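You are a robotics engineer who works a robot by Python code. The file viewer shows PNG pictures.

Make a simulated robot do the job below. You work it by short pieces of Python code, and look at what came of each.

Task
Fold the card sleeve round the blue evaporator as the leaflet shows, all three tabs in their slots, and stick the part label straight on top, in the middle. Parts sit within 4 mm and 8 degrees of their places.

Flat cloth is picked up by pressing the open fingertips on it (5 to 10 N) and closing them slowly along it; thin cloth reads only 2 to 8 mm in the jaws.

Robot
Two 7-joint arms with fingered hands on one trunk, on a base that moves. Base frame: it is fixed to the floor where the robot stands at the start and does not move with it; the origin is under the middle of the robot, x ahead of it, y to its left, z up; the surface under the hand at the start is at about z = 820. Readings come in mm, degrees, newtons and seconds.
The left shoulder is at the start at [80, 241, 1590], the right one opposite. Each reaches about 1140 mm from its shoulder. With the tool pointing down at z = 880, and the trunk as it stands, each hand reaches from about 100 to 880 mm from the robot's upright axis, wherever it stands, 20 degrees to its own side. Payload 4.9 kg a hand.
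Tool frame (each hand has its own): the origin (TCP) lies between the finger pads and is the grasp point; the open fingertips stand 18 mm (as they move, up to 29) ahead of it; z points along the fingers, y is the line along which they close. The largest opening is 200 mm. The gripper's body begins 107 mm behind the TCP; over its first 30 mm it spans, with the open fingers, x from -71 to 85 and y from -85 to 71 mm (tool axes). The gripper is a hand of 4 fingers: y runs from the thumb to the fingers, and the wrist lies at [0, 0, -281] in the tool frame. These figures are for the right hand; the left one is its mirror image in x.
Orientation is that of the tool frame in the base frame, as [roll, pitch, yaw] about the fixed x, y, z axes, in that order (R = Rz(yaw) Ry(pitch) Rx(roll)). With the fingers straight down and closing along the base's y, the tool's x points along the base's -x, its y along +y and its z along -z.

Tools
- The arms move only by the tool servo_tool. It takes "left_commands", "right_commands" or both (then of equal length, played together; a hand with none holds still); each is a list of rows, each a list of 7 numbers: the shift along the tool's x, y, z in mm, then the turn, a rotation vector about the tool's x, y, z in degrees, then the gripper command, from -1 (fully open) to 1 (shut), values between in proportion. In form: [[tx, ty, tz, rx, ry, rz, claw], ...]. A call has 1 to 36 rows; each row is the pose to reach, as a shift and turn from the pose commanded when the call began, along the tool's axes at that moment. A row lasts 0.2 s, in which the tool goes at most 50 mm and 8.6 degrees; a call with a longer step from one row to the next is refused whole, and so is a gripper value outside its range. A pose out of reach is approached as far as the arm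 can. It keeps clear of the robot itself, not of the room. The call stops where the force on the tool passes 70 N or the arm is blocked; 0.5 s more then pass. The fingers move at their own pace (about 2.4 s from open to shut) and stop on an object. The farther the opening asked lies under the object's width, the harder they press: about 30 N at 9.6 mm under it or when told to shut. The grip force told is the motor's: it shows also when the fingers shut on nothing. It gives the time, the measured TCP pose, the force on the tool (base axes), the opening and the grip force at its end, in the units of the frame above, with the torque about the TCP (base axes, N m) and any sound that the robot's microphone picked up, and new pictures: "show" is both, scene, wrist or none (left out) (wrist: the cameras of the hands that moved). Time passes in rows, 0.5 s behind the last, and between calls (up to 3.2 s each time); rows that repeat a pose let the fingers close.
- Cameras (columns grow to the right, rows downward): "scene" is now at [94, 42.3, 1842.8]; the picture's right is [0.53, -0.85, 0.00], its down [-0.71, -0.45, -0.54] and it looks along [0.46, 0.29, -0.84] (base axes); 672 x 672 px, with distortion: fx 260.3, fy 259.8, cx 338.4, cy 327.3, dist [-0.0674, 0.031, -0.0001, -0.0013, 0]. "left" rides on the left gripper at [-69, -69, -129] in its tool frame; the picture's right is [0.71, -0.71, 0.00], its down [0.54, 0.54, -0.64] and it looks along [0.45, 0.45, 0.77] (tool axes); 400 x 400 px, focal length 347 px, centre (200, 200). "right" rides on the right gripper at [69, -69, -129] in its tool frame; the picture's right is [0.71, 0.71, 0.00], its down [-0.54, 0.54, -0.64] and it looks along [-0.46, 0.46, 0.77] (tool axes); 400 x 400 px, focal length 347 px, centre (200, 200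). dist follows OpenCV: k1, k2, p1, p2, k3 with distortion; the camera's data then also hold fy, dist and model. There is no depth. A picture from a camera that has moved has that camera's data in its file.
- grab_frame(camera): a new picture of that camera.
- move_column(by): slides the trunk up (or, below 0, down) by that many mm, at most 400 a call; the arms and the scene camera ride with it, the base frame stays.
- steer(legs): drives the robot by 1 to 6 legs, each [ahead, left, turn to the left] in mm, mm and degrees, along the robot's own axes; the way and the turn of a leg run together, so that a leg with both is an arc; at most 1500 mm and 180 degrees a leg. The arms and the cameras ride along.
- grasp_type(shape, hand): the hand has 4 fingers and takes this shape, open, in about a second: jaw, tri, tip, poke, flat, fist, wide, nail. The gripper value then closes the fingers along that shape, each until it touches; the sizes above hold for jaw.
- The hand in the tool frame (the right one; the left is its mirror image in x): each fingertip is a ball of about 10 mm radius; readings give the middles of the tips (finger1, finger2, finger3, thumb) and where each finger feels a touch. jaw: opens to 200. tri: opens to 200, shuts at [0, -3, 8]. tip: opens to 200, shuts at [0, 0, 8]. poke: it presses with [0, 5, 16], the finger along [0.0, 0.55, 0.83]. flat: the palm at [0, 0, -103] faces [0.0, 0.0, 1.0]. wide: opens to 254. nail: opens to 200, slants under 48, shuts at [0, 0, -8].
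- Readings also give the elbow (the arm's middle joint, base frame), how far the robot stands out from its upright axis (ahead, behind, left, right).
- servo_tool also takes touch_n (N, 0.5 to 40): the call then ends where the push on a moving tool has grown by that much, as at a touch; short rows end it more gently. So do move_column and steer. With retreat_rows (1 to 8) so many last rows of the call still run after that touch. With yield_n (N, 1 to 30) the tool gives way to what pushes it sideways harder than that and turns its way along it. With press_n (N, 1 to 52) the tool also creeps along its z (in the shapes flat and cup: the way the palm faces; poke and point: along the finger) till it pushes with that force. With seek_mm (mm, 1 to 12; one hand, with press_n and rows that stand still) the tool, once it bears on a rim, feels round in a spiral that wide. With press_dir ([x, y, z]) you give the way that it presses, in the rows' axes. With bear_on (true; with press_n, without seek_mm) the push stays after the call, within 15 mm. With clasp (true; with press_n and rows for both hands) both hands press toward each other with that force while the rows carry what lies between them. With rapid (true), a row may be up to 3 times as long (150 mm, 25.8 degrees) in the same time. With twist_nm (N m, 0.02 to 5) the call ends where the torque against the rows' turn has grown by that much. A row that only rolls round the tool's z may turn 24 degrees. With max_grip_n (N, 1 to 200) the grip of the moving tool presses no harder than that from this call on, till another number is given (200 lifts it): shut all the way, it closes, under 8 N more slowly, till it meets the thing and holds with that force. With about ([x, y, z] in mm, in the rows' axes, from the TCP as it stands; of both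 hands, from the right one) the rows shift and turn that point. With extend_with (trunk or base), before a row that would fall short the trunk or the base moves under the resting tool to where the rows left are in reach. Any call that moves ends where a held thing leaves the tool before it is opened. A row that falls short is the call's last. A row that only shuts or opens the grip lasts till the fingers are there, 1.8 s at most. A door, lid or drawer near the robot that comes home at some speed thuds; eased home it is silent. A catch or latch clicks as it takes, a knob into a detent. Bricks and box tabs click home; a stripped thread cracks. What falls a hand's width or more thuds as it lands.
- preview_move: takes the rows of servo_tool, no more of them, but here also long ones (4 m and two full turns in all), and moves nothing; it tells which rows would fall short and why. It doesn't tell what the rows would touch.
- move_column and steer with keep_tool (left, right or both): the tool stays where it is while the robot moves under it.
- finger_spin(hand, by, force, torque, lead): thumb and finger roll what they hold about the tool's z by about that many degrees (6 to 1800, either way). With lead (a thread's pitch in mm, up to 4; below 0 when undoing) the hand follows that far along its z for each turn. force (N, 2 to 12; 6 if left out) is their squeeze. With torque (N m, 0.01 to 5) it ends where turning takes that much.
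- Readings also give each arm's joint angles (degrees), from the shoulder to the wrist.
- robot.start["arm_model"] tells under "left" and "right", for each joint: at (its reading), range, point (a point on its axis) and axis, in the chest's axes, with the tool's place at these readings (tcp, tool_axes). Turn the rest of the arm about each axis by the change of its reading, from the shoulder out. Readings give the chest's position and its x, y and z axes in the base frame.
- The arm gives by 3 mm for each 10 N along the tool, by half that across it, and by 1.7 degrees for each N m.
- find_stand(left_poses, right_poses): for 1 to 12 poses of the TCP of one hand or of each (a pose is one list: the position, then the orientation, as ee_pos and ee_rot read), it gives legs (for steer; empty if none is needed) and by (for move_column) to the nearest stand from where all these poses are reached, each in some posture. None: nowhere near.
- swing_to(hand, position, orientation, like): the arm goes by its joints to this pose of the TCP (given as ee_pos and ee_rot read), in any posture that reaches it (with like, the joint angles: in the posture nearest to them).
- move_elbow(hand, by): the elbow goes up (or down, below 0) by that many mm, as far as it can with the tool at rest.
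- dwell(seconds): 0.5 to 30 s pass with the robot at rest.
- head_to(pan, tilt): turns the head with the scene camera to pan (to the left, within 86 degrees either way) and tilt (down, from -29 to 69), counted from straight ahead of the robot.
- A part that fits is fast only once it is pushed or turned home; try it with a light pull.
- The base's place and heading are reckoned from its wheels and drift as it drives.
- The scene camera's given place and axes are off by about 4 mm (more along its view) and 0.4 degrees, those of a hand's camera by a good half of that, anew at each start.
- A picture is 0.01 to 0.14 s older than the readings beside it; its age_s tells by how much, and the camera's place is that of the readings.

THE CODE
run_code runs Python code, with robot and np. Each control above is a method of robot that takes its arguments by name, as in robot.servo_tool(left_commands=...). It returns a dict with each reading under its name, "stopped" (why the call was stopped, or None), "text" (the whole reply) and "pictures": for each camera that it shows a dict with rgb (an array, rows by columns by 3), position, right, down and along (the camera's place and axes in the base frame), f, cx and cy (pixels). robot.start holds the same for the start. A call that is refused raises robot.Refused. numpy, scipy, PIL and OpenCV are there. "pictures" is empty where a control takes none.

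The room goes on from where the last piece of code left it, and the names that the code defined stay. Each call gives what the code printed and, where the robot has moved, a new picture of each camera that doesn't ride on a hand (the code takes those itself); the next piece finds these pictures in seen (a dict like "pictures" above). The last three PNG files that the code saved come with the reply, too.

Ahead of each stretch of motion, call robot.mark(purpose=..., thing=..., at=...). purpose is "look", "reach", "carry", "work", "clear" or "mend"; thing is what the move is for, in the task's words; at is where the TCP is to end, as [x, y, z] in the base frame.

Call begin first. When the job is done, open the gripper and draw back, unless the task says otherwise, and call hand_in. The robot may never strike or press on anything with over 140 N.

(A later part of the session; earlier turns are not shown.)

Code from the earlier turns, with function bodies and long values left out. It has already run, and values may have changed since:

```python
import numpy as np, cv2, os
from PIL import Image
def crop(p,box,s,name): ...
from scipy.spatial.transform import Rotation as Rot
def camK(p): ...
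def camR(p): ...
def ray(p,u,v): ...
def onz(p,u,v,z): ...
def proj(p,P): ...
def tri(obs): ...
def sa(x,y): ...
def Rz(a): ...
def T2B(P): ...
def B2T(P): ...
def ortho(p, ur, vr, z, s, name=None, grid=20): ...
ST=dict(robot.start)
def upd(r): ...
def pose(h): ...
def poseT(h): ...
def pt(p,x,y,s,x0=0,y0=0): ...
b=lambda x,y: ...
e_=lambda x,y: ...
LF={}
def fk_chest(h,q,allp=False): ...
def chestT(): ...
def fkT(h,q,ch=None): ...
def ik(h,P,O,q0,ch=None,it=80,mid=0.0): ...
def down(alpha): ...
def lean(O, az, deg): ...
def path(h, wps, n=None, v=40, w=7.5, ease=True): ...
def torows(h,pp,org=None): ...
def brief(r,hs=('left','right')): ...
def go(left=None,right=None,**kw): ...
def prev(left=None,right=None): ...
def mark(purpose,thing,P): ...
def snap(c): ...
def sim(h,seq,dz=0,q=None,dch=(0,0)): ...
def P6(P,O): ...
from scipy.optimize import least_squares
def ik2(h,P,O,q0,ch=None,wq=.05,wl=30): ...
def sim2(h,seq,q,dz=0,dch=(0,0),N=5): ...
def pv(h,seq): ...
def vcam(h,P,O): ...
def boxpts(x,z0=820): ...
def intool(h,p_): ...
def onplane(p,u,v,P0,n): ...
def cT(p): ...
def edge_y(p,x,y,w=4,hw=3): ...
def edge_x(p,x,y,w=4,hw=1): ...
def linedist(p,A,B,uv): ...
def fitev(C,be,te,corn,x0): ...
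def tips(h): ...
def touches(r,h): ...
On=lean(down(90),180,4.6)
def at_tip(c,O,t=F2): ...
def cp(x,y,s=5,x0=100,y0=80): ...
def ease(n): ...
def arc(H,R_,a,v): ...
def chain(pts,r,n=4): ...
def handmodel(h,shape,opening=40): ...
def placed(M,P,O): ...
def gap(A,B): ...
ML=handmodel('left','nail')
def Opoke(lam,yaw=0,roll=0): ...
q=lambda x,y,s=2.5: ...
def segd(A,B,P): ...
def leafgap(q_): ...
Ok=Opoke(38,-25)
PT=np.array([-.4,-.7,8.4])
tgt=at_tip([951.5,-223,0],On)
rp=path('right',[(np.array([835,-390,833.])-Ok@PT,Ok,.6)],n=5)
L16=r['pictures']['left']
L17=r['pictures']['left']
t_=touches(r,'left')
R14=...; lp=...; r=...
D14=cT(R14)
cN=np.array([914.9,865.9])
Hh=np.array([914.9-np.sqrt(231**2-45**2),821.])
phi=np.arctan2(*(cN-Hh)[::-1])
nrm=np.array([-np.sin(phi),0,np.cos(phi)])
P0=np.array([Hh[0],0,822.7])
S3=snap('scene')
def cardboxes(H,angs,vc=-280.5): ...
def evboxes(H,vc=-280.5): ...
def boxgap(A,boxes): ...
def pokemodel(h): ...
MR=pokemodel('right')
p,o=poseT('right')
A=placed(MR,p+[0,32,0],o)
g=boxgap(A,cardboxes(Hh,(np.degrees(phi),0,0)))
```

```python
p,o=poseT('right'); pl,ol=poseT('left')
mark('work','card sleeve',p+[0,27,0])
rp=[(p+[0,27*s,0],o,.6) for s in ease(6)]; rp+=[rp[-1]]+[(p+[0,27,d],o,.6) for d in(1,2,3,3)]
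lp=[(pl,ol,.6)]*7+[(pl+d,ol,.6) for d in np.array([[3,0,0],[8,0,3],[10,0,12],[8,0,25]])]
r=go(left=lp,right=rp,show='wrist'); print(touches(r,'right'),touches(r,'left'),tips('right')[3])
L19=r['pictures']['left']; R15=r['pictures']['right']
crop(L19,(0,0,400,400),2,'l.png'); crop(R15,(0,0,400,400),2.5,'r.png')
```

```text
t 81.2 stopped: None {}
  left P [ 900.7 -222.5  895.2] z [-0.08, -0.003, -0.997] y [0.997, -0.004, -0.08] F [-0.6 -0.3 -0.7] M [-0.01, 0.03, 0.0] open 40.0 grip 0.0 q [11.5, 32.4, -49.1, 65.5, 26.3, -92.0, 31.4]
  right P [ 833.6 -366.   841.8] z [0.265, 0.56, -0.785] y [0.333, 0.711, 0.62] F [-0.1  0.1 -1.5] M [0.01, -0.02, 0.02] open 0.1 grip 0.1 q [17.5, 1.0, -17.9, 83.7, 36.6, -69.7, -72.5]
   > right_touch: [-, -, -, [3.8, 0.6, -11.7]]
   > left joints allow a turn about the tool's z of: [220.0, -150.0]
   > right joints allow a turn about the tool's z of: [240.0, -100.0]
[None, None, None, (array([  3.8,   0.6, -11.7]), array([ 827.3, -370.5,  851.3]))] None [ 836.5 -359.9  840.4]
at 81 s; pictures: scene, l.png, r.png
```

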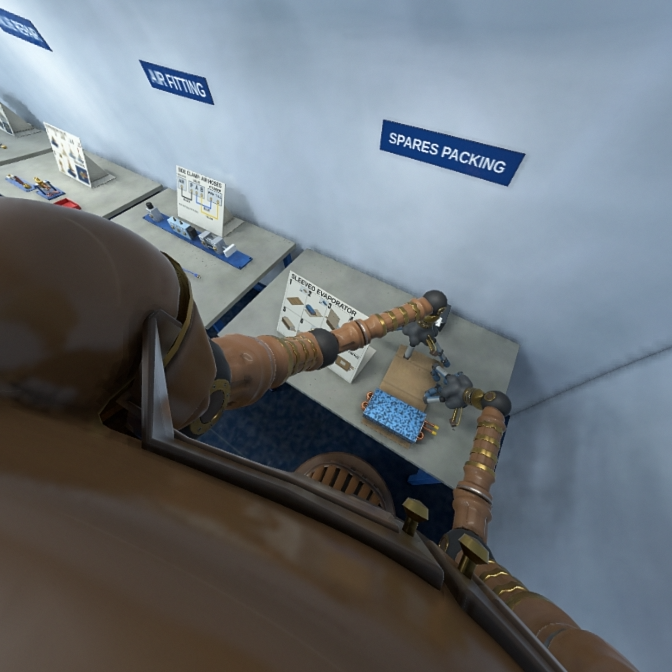

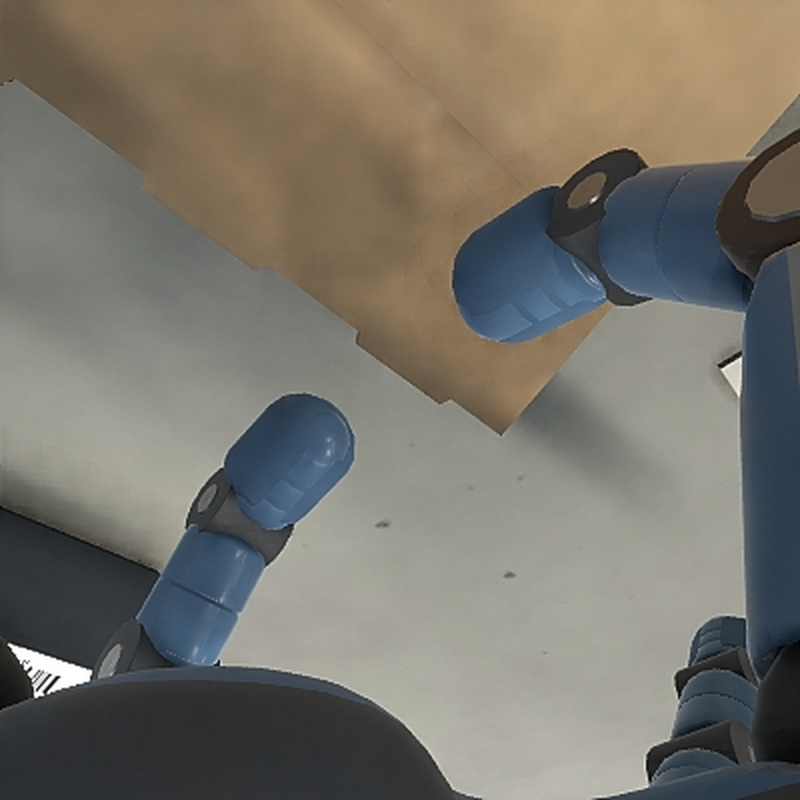

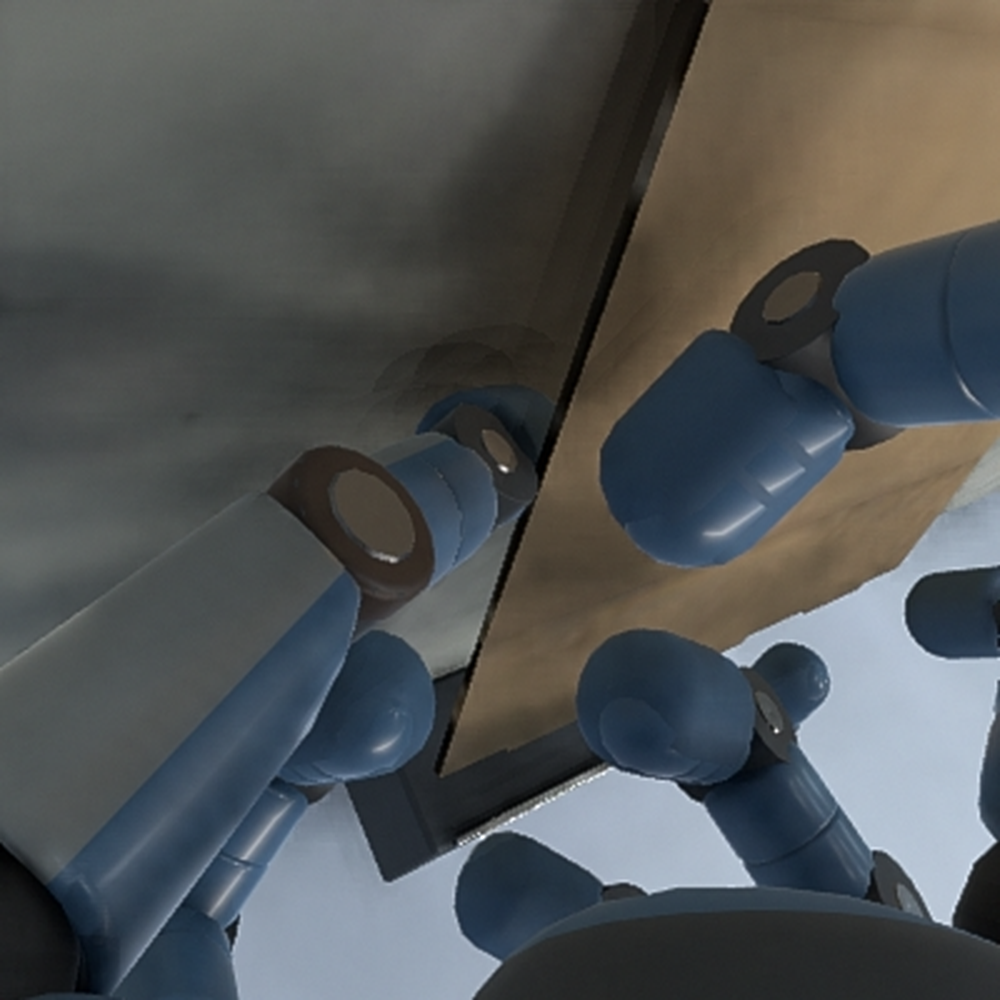

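```python
C19=cT(L19); q2=lambda x,y:(x/2-.5,y/2-.5)
obs=np.array([q2(502,435),q2(451,400),q2(442,404),q2(356,342),q2(356,330),q2(270,266),q2(259,270),q2(143,186),q2(143,175),q2(16,79)])
loc=np.array([[228,96],[228,76.5],[230.7,75],[230.7,45],[228,43.5],[228,16.5],[230.7,15],[230.7,-15],[228,-16.5],[228,-43.5]])
def f(x):
    u,v,yw,ph=x; Rm=Rz(np.radians(yw))@Rot.from_rotvec([0,-np.radians(ph),0]).as_matrix()
    W=lambda a_:np.c_[a_,np.full(len(a_),1.5)]@Rm.T+[u,v,821.5]
    r=list((proj(C19,W(loc))-obs).ravel()); e_=W(np.array([[100,96],[228,96]]))
    r+=[linedist(C19,e_[0],e_[1],q2(*k)) for k in((607,311),(749,153),(798,96))]
    return r
s=least_squares(f,[688,-281,0,12]); print(s.x,np.abs(s.fun).max()); print(ST['right_fingertips'])
def sweep_pt(H,th,r=152,off=12,v=-355):
    # th: total angle of the top panel; wall first (to 90), then the second crease
    a=np.radians(th); d=np.array([np.cos(a),np.sin(a)]); n_=np.array([-np.sin(a),np.cos(a)])
    w=np.radians(min(th,90)); c2=np.array(H)+55.4*np.array([np.cos(w),np.sin(w)]); x=c2+(r-55.4)*d-off*n_
    return np.array([x[0],v,x[1]])
PT=np.array([0,3,6.3]); Hh=np.array([688.3,821.5])
def Osw(th): return Opoke(np.interp(th,[12,20,45,140,165,180],[38,50,85,85,58,48]),np.interp(th,[12,45,140,180],[-25,-5,0,0]))
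MR=pokemodel('right'); MR[0,:3]=PT
for th in(12,20,30,45,60,75,90,105,120,140,155,165,175,180):
    O=Osw(th); A=placed(MR,sweep_pt(Hh,th,v=-357)-O@PT,O); g=boxgap(A,cardboxes(Hh,(min(th,90),max(th-90,0),0),-279)); g2=boxgap(A,evboxes(Hh,-283))
    print(th,sweep_pt(Hh,th),'thumb',g[:5].min().round(1),'others',g[5:].min().round(1),'evap/table',g2.min().round(1),MR[g2.argmin(),:3])
pv('right',[(sweep_pt(Hh,th)-Osw(th)@PT,Osw(th)) for th in(20,30,45,60,75,90,105,120,140,155,165,180)]);
```

```text
[ 688.1 -284.8    2.7   14.1] 2.224415133347527
[[33.9, 0.2, -37.8], [-0.4, 34.0, -39.2], [-34.4, 0.2, -38.5], [0.0, 4.4, 5.3]]
12 [ 839.5 -355.   841.4] thumb -5.2 others 5.4 evap/table 10.4 [ 0.  -5.8  0.3]
20 [ 835.2 -355.   862.2] thumb -1.5 others 8.3 evap/table 28.5 [  0. -16. -16.]
30 [ 825.9 -355.   887.1] thumb 0.2 others 11.8 evap/table 41.9 [ 92.   0. -56.]
45 [ 804.3 -355.   920.5] thumb 0.2 others 14.0 evap/table 21.1 [  69.  -69. -135.]
60 [ 774.7 -355.   947.1] thumb 0.2 others 10.1 evap/table 43.5 [  69.  -69. -135.]
75 [ 739.2 -355.   965.2] thumb 0.2 others 2.6 evap/table 49.2 [  69.  -69. -135.]
90 [ 700.3 -355.   973.5] thumb -2.4 others 4.6 evap/table 55.9 [  69.  -69. -135.]
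105 [ 674.9 -355.   973.3] thumb -5.6 others 4.6 evap/table 51.0 [  0. -35. -50.]
120 [ 650.4 -355.   966.6] thumb -7.4 others 4.2 evap/table 44.0 [  0.  -28.7 -38.7]
140 [ 622.  -355.   948.2] thumb -9.5 others 4.6 evap/table 27.3 [  0.  -28.7 -38.7]
155 [ 605.8 -355.   928.6] thumb -6.9 others 5.9 evap/table 20.5 [  0. -16. -16.]
165 [ 598.1 -355.   913.5] thumb -3.9 others 7.1 evap/table 10.7 [  0. -16. -16.]
175 [ 593.1 -355.   897.3] thumb -2.9 others 13.3 evap/table -1.9 [  0. -16. -16.]
180 [ 591.7 -355.   888.9] thumb -2.3 others 14.3 evap/table -7.8 [  0. -16. -16.]
   every row is in reach
at 81 s; pictures: scene
```

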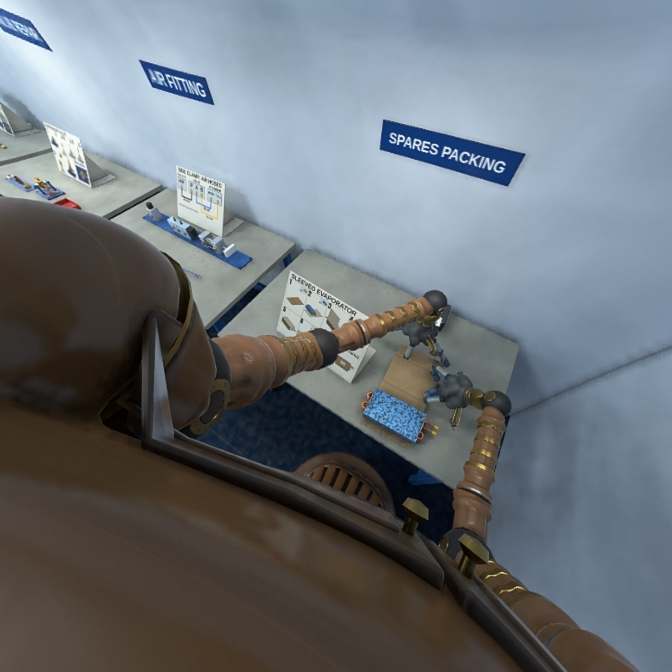

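```python
YW=2.7
def vedge(u): return -378+(u-688.3)*np.tan(np.radians(YW))
def swpose(th,ov=16):
    c=sweep_pt(Hh,th); c[1]=vedge(c[0])+ov
    O=Opoke(np.interp(th,[12,20,45,110,140,165,180],[38,50,83,83,72,55,48]),np.interp(th,[12,45,90,130,180],[-25,-5,3,14,5]))
    return c-O@PT,O,.6
lp=path('left',[([890,-236,990],On,.6),([800,-245,1085],down(72),.6),([560,-215,1095],down(45),.6)],v=42)
B=placed(MR,*poseT('right')); lf=[LF['BR']+(LF['TR']-LF['BR'])*s+[0,dv,0] for s in np.linspace(0,1,30) for dv in(0,20,40,60,80)]; LFS=np.c_[lf,np.full(len(lf),3.)]
print(len(lp),min(gap(placed(ML,P,O),B)[0] for P,O,_ in lp),min(gap(placed(ML,P,O),LFS)[0] for P,O,_ in lp))
p,o=poseT('right'); n0=9
ths=12+(88-12)*ease(20); rp=[(p,o,.6)]*n0+[swpose(t,np.interp(t,[12,25],[12,16])) for t in ths]
lpp=lp+[lp[-1]]*(len(rp)-len(lp))
print([round(float(boxgap(placed(ML,*lpp[i+n0][:2]),cardboxes(Hh,(t,0,0))).min())) for i,t in enumerate(ths)], min(gap(placed(ML,*a_[:2]),placed(MR,*b_[:2]))[0] for a_,b_ in zip(lpp,rp)))
r=prev(left=lp,right=rp)
rr=np.array(torows('right',rp)); print(np.abs(np.diff(rr[:,:3],axis=0)).max(),np.linalg.norm(np.diff(rr[:,3:6],axis=0),axis=1).max())
```

```text
14 30.7 7.8
[251, 253, 255, 258, 257, 248, 238, 227, 215, 202, 188, 173, 158, 143, 129, 115, 103, 93, 86, 84] 30.7
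29 rows: every row is in reach
left fingertips at the last pose, as now bent (base frame): [[546.0, -108.0, 1105.0], [626.0, 17.0, 1101.0], [651.0, 165.0, 1107.0], [571.0, 39.0, 1101.0]]
right fingertips at the last pose, as now bent (base frame): [[781.0, -100.0, 974.0], [809.0, -82.0, 1008.0], [842.0, -70.0, 975.0], [791.0, -45.0, 973.0]]
9.372390450524563 6.5008362735969065
at 81 s; pictures: scene
```

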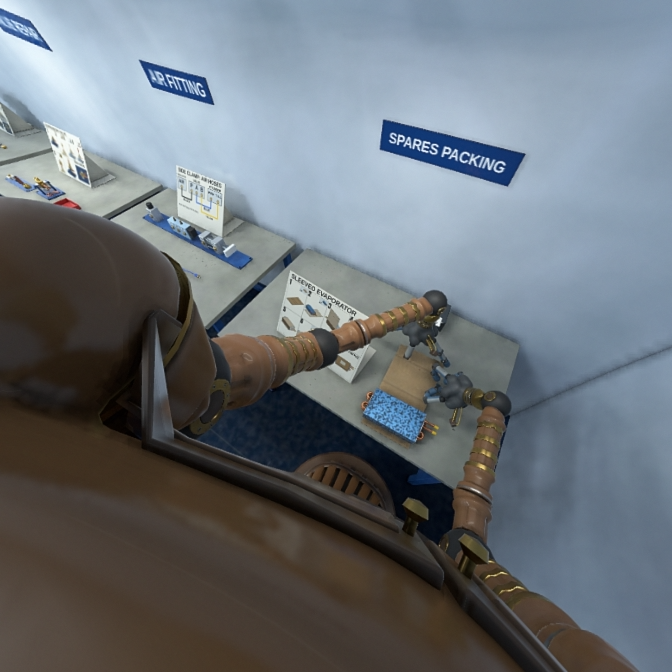

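```python
lp=path('left',[([895,-238,1000],On,.6),([825,-262,1105],down(76),.6),([700,-255,1115],down(55),.6),([560,-215,1095],down(45),.6)],v=44)
B=placed(MR,*poseT('right'))
g1=min(gap(placed(ML,P,O),B)[0] for P,O,_ in lp); g2=min(gap(placed(ML,P,O),LFS)[0] for P,O,_ in lp); print(len(lp),g1,g2)
p,o=poseT('right'); n0=7
ths=12+(60-12)*ease(14); rp=[(p,o,.6)]*n0+[swpose(t,np.interp(t,[12,25],[12,16])) for t in ths]; rp+=[rp[-1]]*2
lpp=lp+[lp[-1]]*(len(rp)-len(lp)); g3=min(gap(placed(ML,*a_[:2]),placed(MR,*b_[:2]))[0] for a_,b_ in zip(lpp,rp)); print(g3)
r=prev(left=lp,right=rp)
if 'every row' in r['text'] and min(g1,g2,g3)>18:
    mark('work','card sleeve',rp[-1][0])
    r=go(left=lp,right=rp,show='wrist'); print(touches(r,'right'),tips('right')[3],ST['right_fingertips'],B2T(r['right_mean force']))
    L20=r['pictures']['left']; R16=r['pictures']['right']
    crop(L20,(0,0,400,400),2.5,'l.png'); crop(R16,(0,0,400,400),2.5,'r.png')
```

```text
14 31.0 32.3
31.0
23 rows: every row is in reach
left fingertips at the last pose, as now bent (base frame): [[546.0, -108.0, 1105.0], [626.0, 17.0, 1101.0], [651.0, 165.0, 1107.0], [571.0, 39.0, 1101.0]]
right fingertips at the last pose, as now bent (base frame): [[838.0, -68.0, 948.0], [868.0, -52.0, 982.0], [901.0, -44.0, 949.0], [853.0, -14.0, 947.0]]
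t 87.0 stopped: None {}
  left P [ 557.1 -217.2 1092.1] z [0.001, 0.004, -1.0] y [0.711, -0.703, -0.002] F [0.7 0.  0.6] M [-0.07, 0.01, 0.01] open 40.1 grip 0.1 q [44.0, 60.4, -117.2, 139.4, 50.9, -96.9, 55.0]
  right P [ 774.8 -365.   943. ] z [0.045, 0.991, -0.125] y [0.009, 0.125, 0.992] F [0.  0.3 0.2] M [-0.02, -0.02, -0.01] open 0.1 grip 0.0 q [23.9, 7.1, -11.2, 64.6, 81.3, -97.4, -109.6]
   > right_touch: [-, -, -, [7.9, 3.7, 6.8]]
   > left joints allow a turn about the tool's z of: [270.0, -130.0]
   > right joints allow a turn about the tool's z of: [280.0, -60.0]
[None, None, None, (array([7.9, 3.7, 6.8]), array([ 767.2, -357.4,  945.8]))] [ 775.  -357.1  942. ] [[33.9, 0.2, -37.8], [-0.4, 34.0, -39.2], [-34.4, 0.2, -38.5], [0.1, 0.0, 8.0]] [ 0.9 -0.  -0.2]
at 87 s; pictures: scene, l.png, r.png
```

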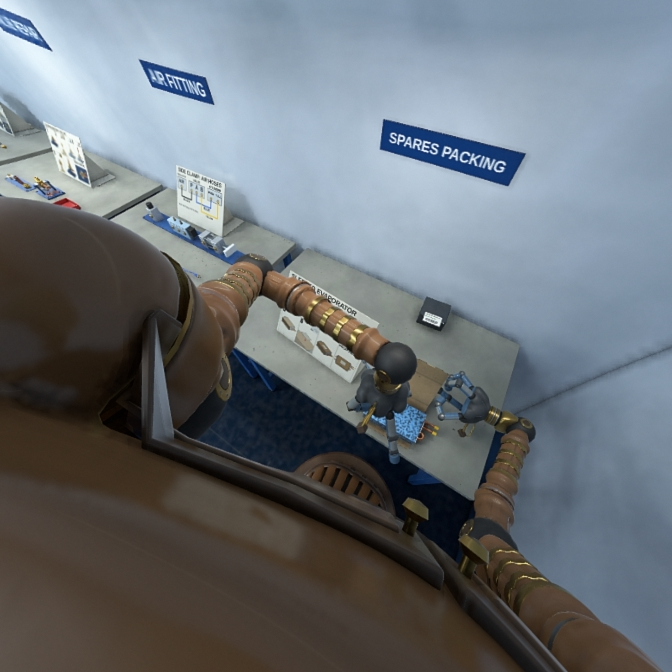

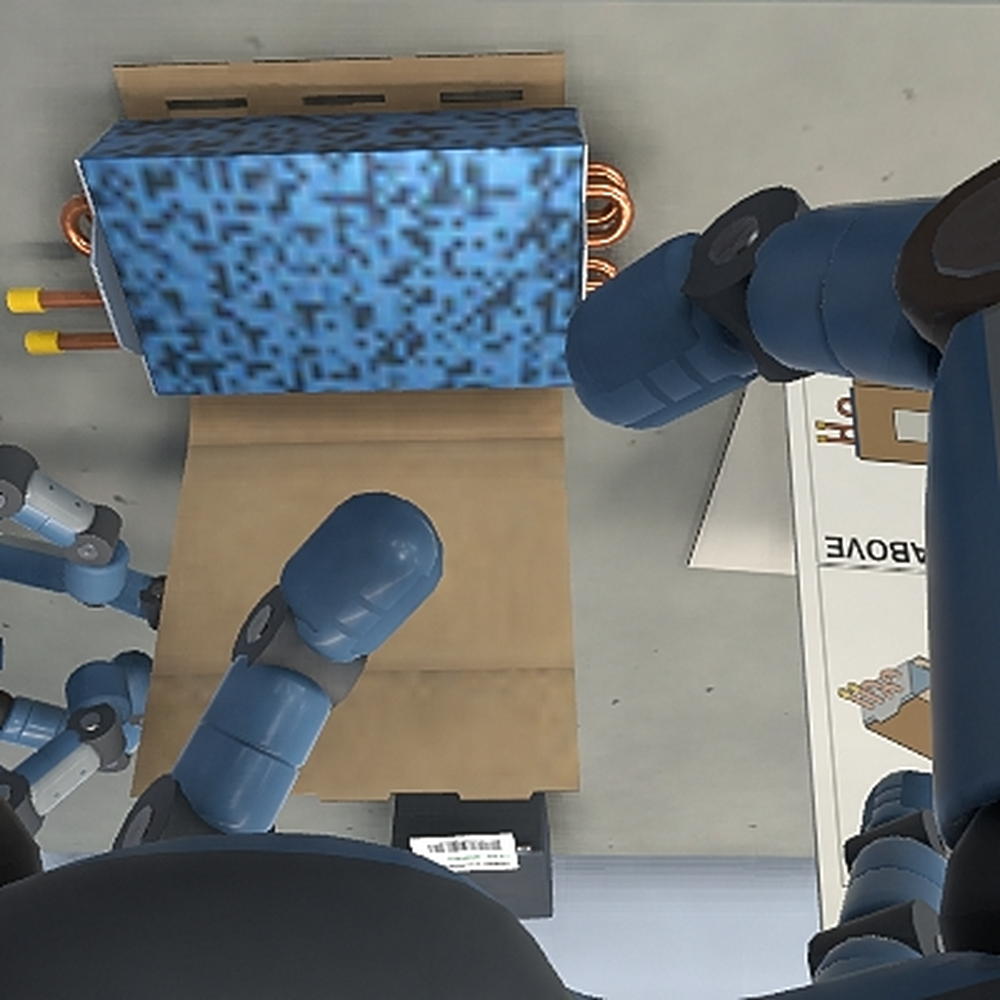

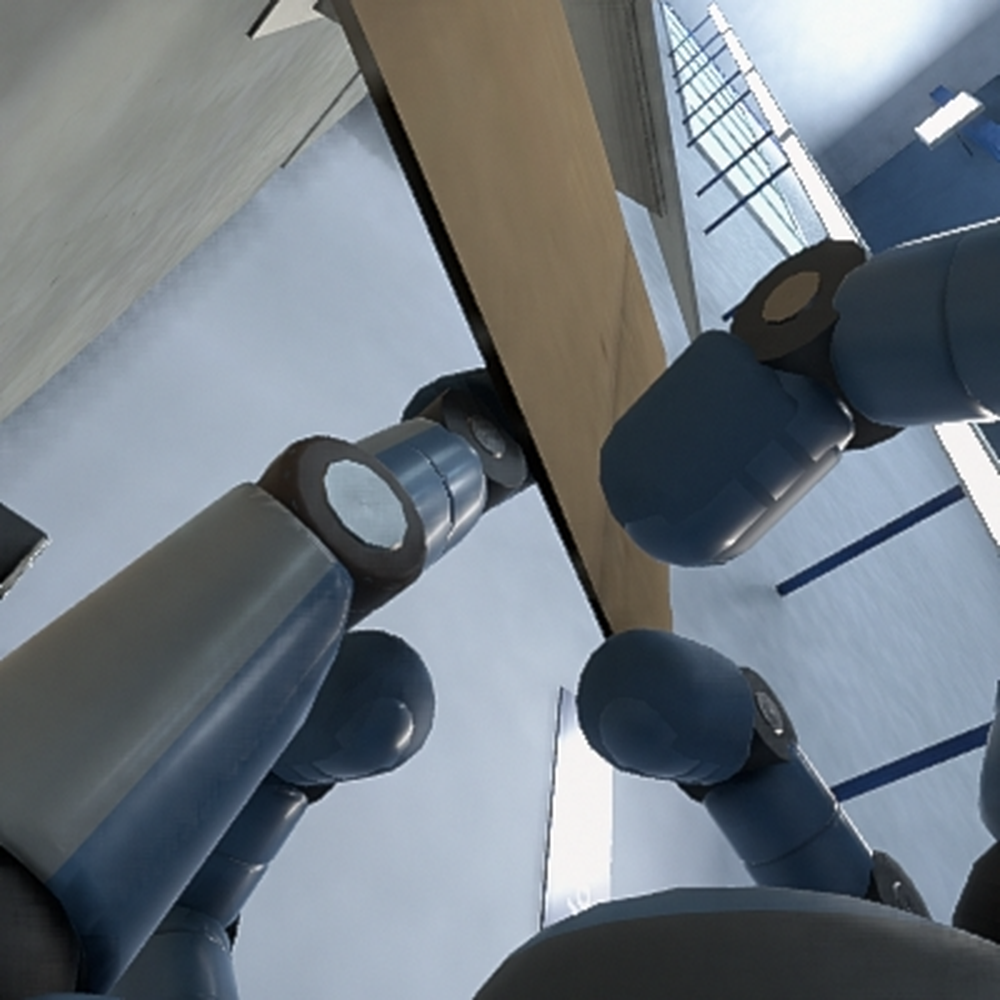

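```python
SEG=(55.4,119.8,52.5)
def cardpt(x,panel,s,t,n=1.5):
    # x=(uH,vC,yaw,a1,a2,a3); panel 0 base (s from crease 1, negative toward the front), 1 wall, 2 top, 3 flap; t lateral (left +); n toward the inner face
    p_=np.zeros(2); a=0
    for k in range(1,panel+1):
        if k>1: p_=p_+SEG[k-2]*np.array([np.cos(a),np.sin(a)])
        a+=np.radians(x[2+k])
    p_=p_+s*np.array([np.cos(a),np.sin(a)])+n*np.array([-np.sin(a),np.cos(a)])
    return Rz(np.radians(x[2]))@np.array([p_[0],t,p_[1]])+[x[0],x[1],ZB]
ZB=819.5
def fitcard(C,feats,x0,s=2.5,free=None):
    x0=np.array(x0,float); free=list(range(len(x0))) if free is None else free
    def f(y):
        x=x0.copy(); x[free]=y
        return np.concatenate([proj(C,cardpt(x,*k))[0]-q(*uv,s) for k,uv in feats])
    r_=least_squares(f,x0[free]); x=x0.copy(); x[free]=r_.x; return x,r_.fun
C20=cT(L20)
feats=[((0,-135.7,-96),(115,67)),((0,-135.7,96),(563,53)),((0,-119,0),(344,99.5)),((0,-119,60),(482,96)),((0,-119,-60),(206,104)),
 ((2,0,-96),(188,443)),((2,0,96),(564,438)),((3,0,-96),(151,672)),((3,0,96),(576,669)),((3,52.5,-96),(133,795)),((3,52.5,96),(579,791))]
x,fu=fitcard(C20,feats,[688,-282,2.7,55,5,0]); print(x,fu)
def evpt(e,a_,b_,c_): return Rz(np.radians(e[2]))@np.array([a_,b_,c_])+[e[0],e[1],ZB+1.5]
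def fitev2(C,feats,e0,s=2.5):
    r_=least_squares(lambda e:np.concatenate([proj(C,evpt(e,*k))[0]-q(*uv,s) for k,uv in feats]),e0); return r_.x,r_.fun
e,fu=fitev2(C20,[((-55,-100,50),(82,160)),((-55,100,50),(584,144)),((55,-100,50),(157,394)),((-55,-100,0),(120,121)),((-55,100,0),(577,107))],[630,-285,2.7]); print(e,fu)
print('evap in card frame',Rz(np.radians(x[2])).T@np.array([e[0]-x[0],e[1]-x[1],0]))
```

```text
[ 687.9 -282.4    1.6   48.1   19.1   -5.5] [-1.  -1.1  1.2 -0.5  0.   0.2  0.   0.1  0.3 -0.1  0.8  1.4 -0.4  0.3 -0.7  1.2 -0.5 -0.6 -0.2  1.   0.5 -0.1]
[ 629.6 -283.     1.8] [-0.9 -0.1  0.3  0.2  0.5 -0.   0.7 -0.1 -0.4 -0. ]
evap in card frame [-58.2   1.1   0. ]
at 87 s; pictures: none, as the robot has not moved
```

```python
XC=x.copy(); XC[0]+=2.5   # left camera reads about 2.5 mm short along its view
PT=np.array([0,0,8.]); MR=pokemodel('right'); ZB=821.5
def Osw(th): return Opoke(np.interp(th,[67,85,120,140,165,180],[83,90,86,73,55,48]),np.interp(th,[67,90,130,180],[-2.5,3,14,5]))
def swp(a1,a2,s=93,ov=15,X=None):
    xx=(XC if X is None else X).copy(); xx[3:5]=a1,a2; c=cardpt(xx,2,s,-96+ov,-11.5); O=Osw(a1+a2); return c-O@PT,O,.6
print(swp(48,19,93,19)[0],poseT('right')[0])
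def cardboxesX(x):
    out=[]
    for k,(s0,s1) in enumerate([(-135.7,0),(0,55.4),(0,119.8),(0,55)]):
        a_=cardpt(x,k,s0,0,0); b_=cardpt(x,k,s1,0,0); d=(b_-a_)/np.linalg.norm(b_-a_); t=Rz(np.radians(x[2]))@[0,1,0]
        out.append(((a_+b_)/2,np.array([d,t,np.cross(d,t)]).T,np.array([(s1-s0)/2,96,1.5])))
    return out
ss=ease(16); A1=np.interp(ss,[0,.45,.8,1],[48,70,85,89]); A2=np.interp(ss,[0,.45,.8,1],[19,27,36,46])
p0=poseT('right')[0]; dd=p0-swp(48,19,93,15)[0]
rp=[]
for s_,a1,a2 in zip(ss,A1,A2):
    P,O,c_=swp(a1,a2); rp.append((P+dd*max(0,1-s_*4),O,c_))
    xx=XC.copy(); xx[3:6]=a1,a2,0; A=placed(MR,*rp[-1][:2]); print(round(a1),round(a2),rp[-1][0],boxgap(A,cardboxesX(xx))[5:].min().round(1),boxgap(A,evboxes(XC[:1],-283)).min().round(1),gap(A,placed(ML,*poseT('left')))[0])
rp+=[rp[-1]]*2
r=prev(right=rp)
if 'every row' in r['text']:
    mark('work','card sleeve',rp[-1][0])
    r=go(right=rp,show='wrist'); print(touches(r,'right'),tips('right')[3],ST['right_fingertips'],B2T(r['right_mean force']))
    L21=snap('left'); R17=r['pictures']['right']
    crop(L21,(0,0,400,400),2.5,'l.png'); crop(R17,(0,0,400,400),2.5,'r.png')
```

```text
[ 776.1 -365.   944.8] [ 774.8 -365.   943. ]
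49 19 [ 771.4 -365.5  945.4] 6.2 50.3 207.8
52 20 [ 764.4 -366.7  950. ] 5.8 50.1 204.3
55 22 [ 755.3 -368.1  955. ] 7.3 49.9 200.4
59 23 [ 745.9 -369.5  959.3] 10.3 49.8 196.5
62 24 [ 735.9 -370.2  962.7] 10.0 50.7 191.3
66 25 [ 725.7 -370.5  965.3] 9.7 54.3 184.2
69 27 [ 715.3 -370.8  967.1] 9.4 57.6 177.6
72 28 [ 704.9 -371.1  968. ] 9.2 58.4 171.8
75 30 [ 694.6 -371.3  968.1] 9.0 55.3 166.7
78 32 [ 684.3 -371.6  967.4] 8.8 52.3 162.3
81 34 [ 674.2 -371.8  966. ] 8.6 49.2 158.8
84 35 [ 664.2 -372.1  963.8] 8.5 46.3 155.9
86 38 [ 655.4 -372.3  961. ] 9.3 45.9 150.0
87 42 [ 647.3 -372.4  957.6] 10.1 44.6 143.7
88 45 [ 640.9 -372.5  954.4] 10.8 43.2 139.3
89 46 [ 637.7 -372.6  952.7] 11.1 42.4 137.3
18 rows: every row is in reach
right fingertips at the last pose, as now bent (base frame): [[729.0, -133.0, 962.0], [751.0, -107.0, 995.0], [783.0, -93.0, 962.0], [729.0, -77.0, 951.0]]
t 91.4 stopped: None {}
  right P [ 637.  -371.8  954.1] z [-0.221, 0.946, -0.237] y [-0.056, 0.23, 0.972] F [ 1.9 -0.4  0.1] M [0.02, 0.0, -0.07] open 0.1 grip 0.0 q [-3.3, -3.5, 18.0, 82.2, 70.7, -113.3, -108.9]
   > right_touch: [-, -, -, [5.7, -1.8, 19.6]]
   > right joints allow a turn about the tool's z of: [280.0, -60.0]
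[None, None, None, (array([ 5.7, -1.8, 19.6]), array([ 627.2, -355. ,  947.7]))] [ 635.1 -364.3  952.2] [[33.9, 0.2, -37.8], [-0.4, 34.0, -39.2], [-34.4, 0.2, -38.5], [0.1, 0.0, 8.0]] [1.6 0.1 1.1]
at 91 s; pictures: scene, l.png, r.png
```

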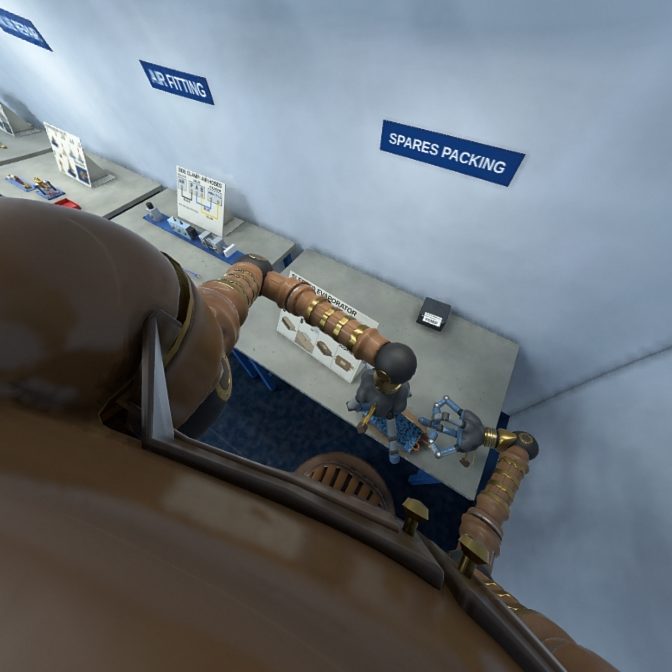

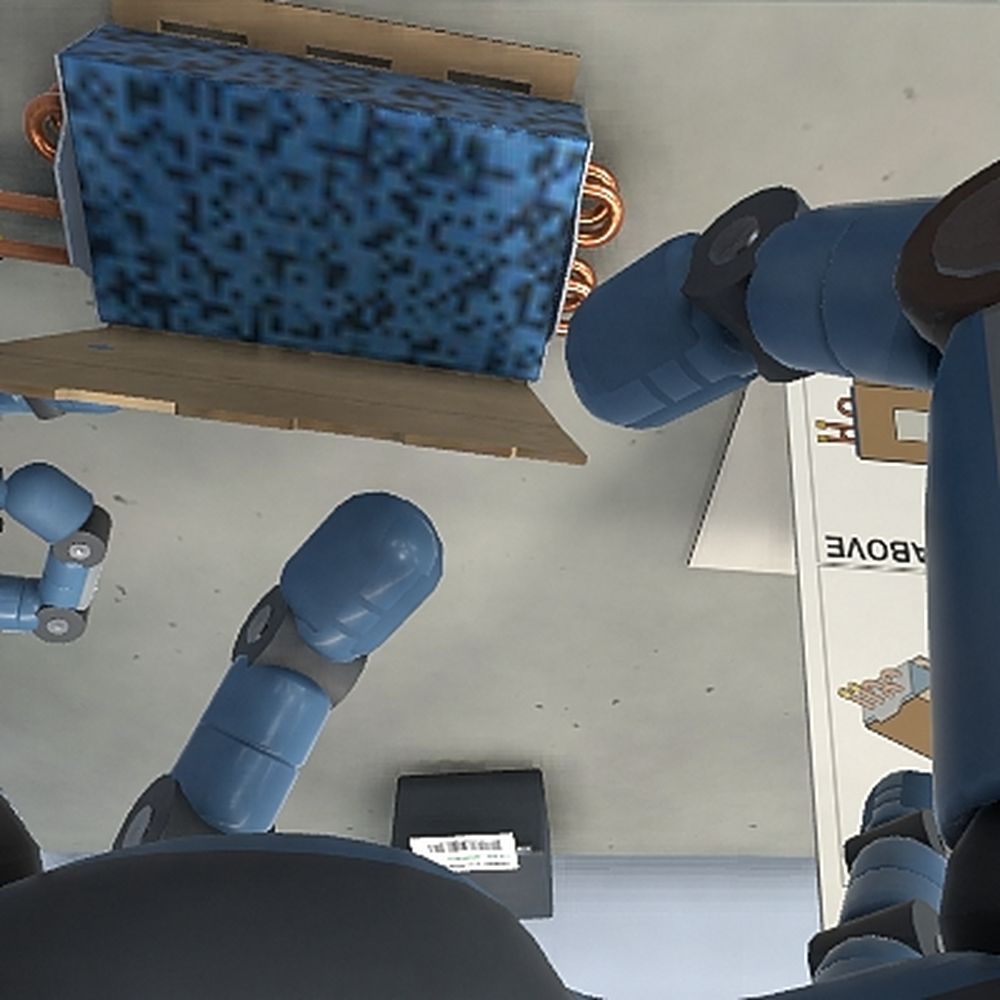

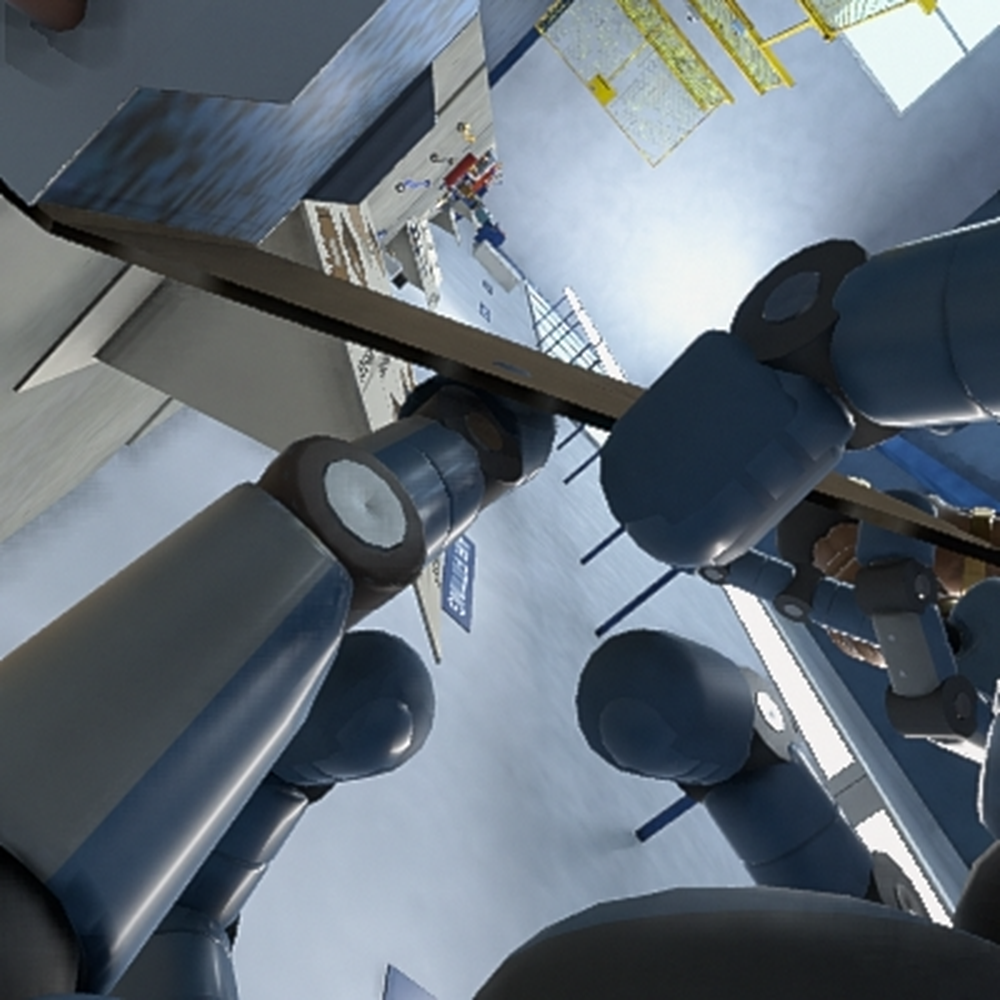

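```python
ZB=819.5; C21=cT(L21); D17=cT(R17)
feats=[((0,-135.7,96),(579,56)),((0,-119,0),(349,58)),((0,-119,60),(489,82)),((0,-119,-60),(205,33)),
 ((3,52.5,96,0),(585,461)),((3,55,75,0),(513,452)),((3,55,45,0),(404,438)),((3,55,15,0),(295,423)),((3,55,-15,0),(176,408)),((3,55,-45,0),(57,393)),((2,0,96),(529,381)),((2,0,-96),(108,324))]
x,fu=fitcard(C21,feats,[670,-290,-8,88,35,0]); print(x,fu)
e,fu=fitev2(C21,[((-55,-100,50),(61,55)),((-55,100,50),(587,141)),((55,-100,50),(102,323)),((55,100,50),(539,380)),((-55,-100,0),(106,26)),((-55,100,0),(582,106))],[620,-290,-8]); print(e,fu)
print('evap in card frame',Rz(np.radians(x[2])).T@np.array([e[0]-x[0],e[1]-x[1],0]))
print('table edge',[onz(C21,*q(*k),818) for k in((650,2),(990,6))])
XC=x.copy(); XC[0]+=2.5; ZB=821.5
print([cardpt(XC,*k) for k in((0,-135.7,-96),(0,-135.7,96),(2,0,-96),(2,93,-81,-1.5),(3,0,-96),(3,52,-96))])
im=R17['rgb'].copy(); im=cv2.resize(im,None,fx=2.5,fy=2.5,interpolation=cv2.INTER_CUBIC)
pts_=proj(D17,[cardpt(XC,*k) for k in((1,0,-96),(2,0,-96),(3,0,-96),(3,52,-96))])*2.5+1
cv2.polylines(im,[pts_.astype('i4')],False,(255,0,0),1); Image.fromarray(im).save('r.png')
ortho(snap('scene'),(480,760),(-560,-100),822,2.4,'a.png',20);
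```

```text
[ 670.1 -300.8   -8.9   95.2   16.8   12. ] [-0.  -0.4 -0.4  0.1 -0.2  0.2 -0.9  0.1  1.1 -0.1  0.6 -0.1  0.4 -0.1 -1.   0.1  0.5  0.2  0.6  0.2 -0.6  0.2 -1.5 -0.1]
[ 610.1 -290.    -8.7] [-0.5  0.7  1.1  0.5 -0.3 -0.6 -0.  -0.2  0.2  0.1 -0.5 -0.5]
evap in card frame [-61.    1.3   0. ]
table edge [array([ 531.8, -156.7,  818. ]), array([532.8, -16.7, 818. ])]
[array([ 523.6, -374.5,  823. ]), array([ 553.4, -184.8,  823. ]), array([ 651.3, -394.6,  876.1]), array([ 622. , -374.8,  963.5]), array([ 607.1, -387.6,  986.9]), array([ 578.4, -383.1, 1030. ])]
at 91 s; pictures: r.png, a.png
```

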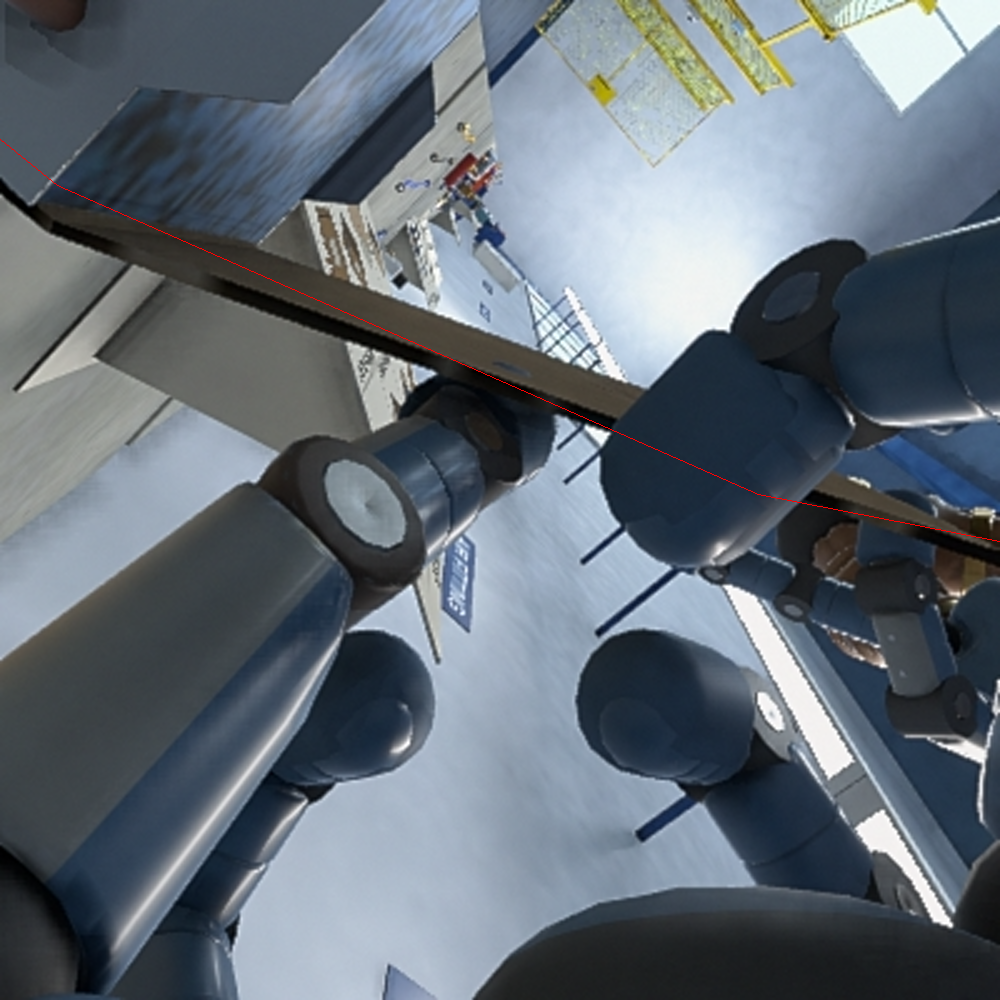

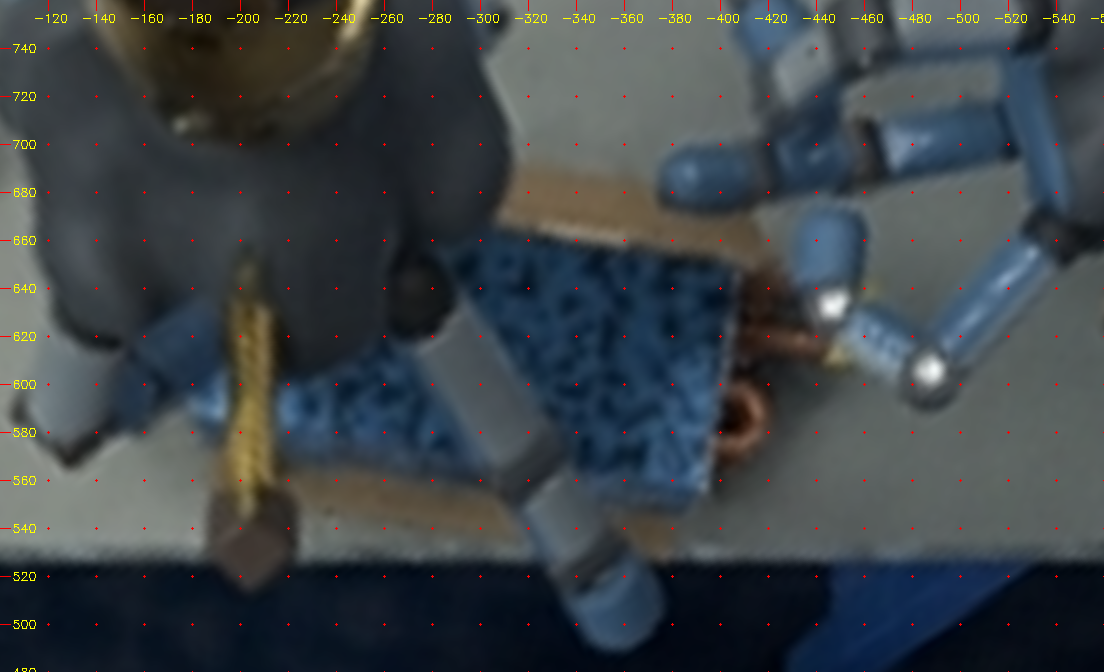

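```python
crop(R17,(0,40,140,140),9,'r.png'); crop(L21,(20,0,250,70),6,'l.png')
ZB=819.5
def shifted(C,d): q_=dict(C); q_['position']=np.array(C['position'])+d; return q_
def f(y):
    x=y[:6]; e=y[6:9]; D=shifted(D17,y[9:12]); r=[proj(C21,cardpt(x,*k))[0]-q(*uv) for k,uv in feats]
    r+=[proj(C21,evpt(e,*k))[0]-q(*uv) for k,uv in [((-55,-100,50),(61,55)),((-55,100,50),(587,141)),((55,-100,50),(102,323)),((55,100,50),(539,380)),((-55,-100,0),(106,26)),((-55,100,0),(582,106))]]
    r+=[proj(D,evpt(e,*k))[0]-q(*uv) for k,uv in [((55,-101,50),(35,204)),((55,100,50),(258,245))]]
    r+=[proj(D,cardpt(x,2,0,-96,0))[0]-q(47,222)]
    r+=[[linedist(D,cardpt(x,2,0,-96,0),cardpt(x,2,119,-96,0),q(*k)) for k in((300,311),(600,412))],[linedist(D,cardpt(x,3,0,-96,0),cardpt(x,3,52,-96,0),q(*k)) for k in((860,507),(995,553))]]
    r+=[y[9:12]/3]
    return np.concatenate(r)
s=least_squares(f,[670,-300,-9,90,25,0,610,-290,-9,0,0,0]); print(s.x,s.fun)
x=s.x[:6]; e=s.x[6:9]; print('evap in card frame',Rz(np.radians(x[2])).T@np.array([e[0]-x[0],e[1]-x[1],0]))
```

```text
[ 670.  -301.3   -9.2   94.1   22.7   -1.9  610.2 -289.6   -8.7   -5.4   -0.4   -4.3] [ 0.1  0.1 -0.3  0.2 -0.1  0.6 -0.9 -0.1  1.  -0.4  0.5  0.   0.2 -0.2 -1.2 -0.1  0.2 -0.2  0.2 -0.5 -1.2  1.3 -1.9  0.3  0.   0.8  1.6  0.7  0.1 -0.5  0.4
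 -0.   0.7  0.2 -0.1 -0.3 -2.1 -1.7 -0.2 -2.   2.6  1.5  0.3 -0.4  0.6 -1.5 -1.8 -0.1 -1.4]
evap in card frame [-60.9   2.    0. ]
at 91 s; pictures: r.png, l.png
```

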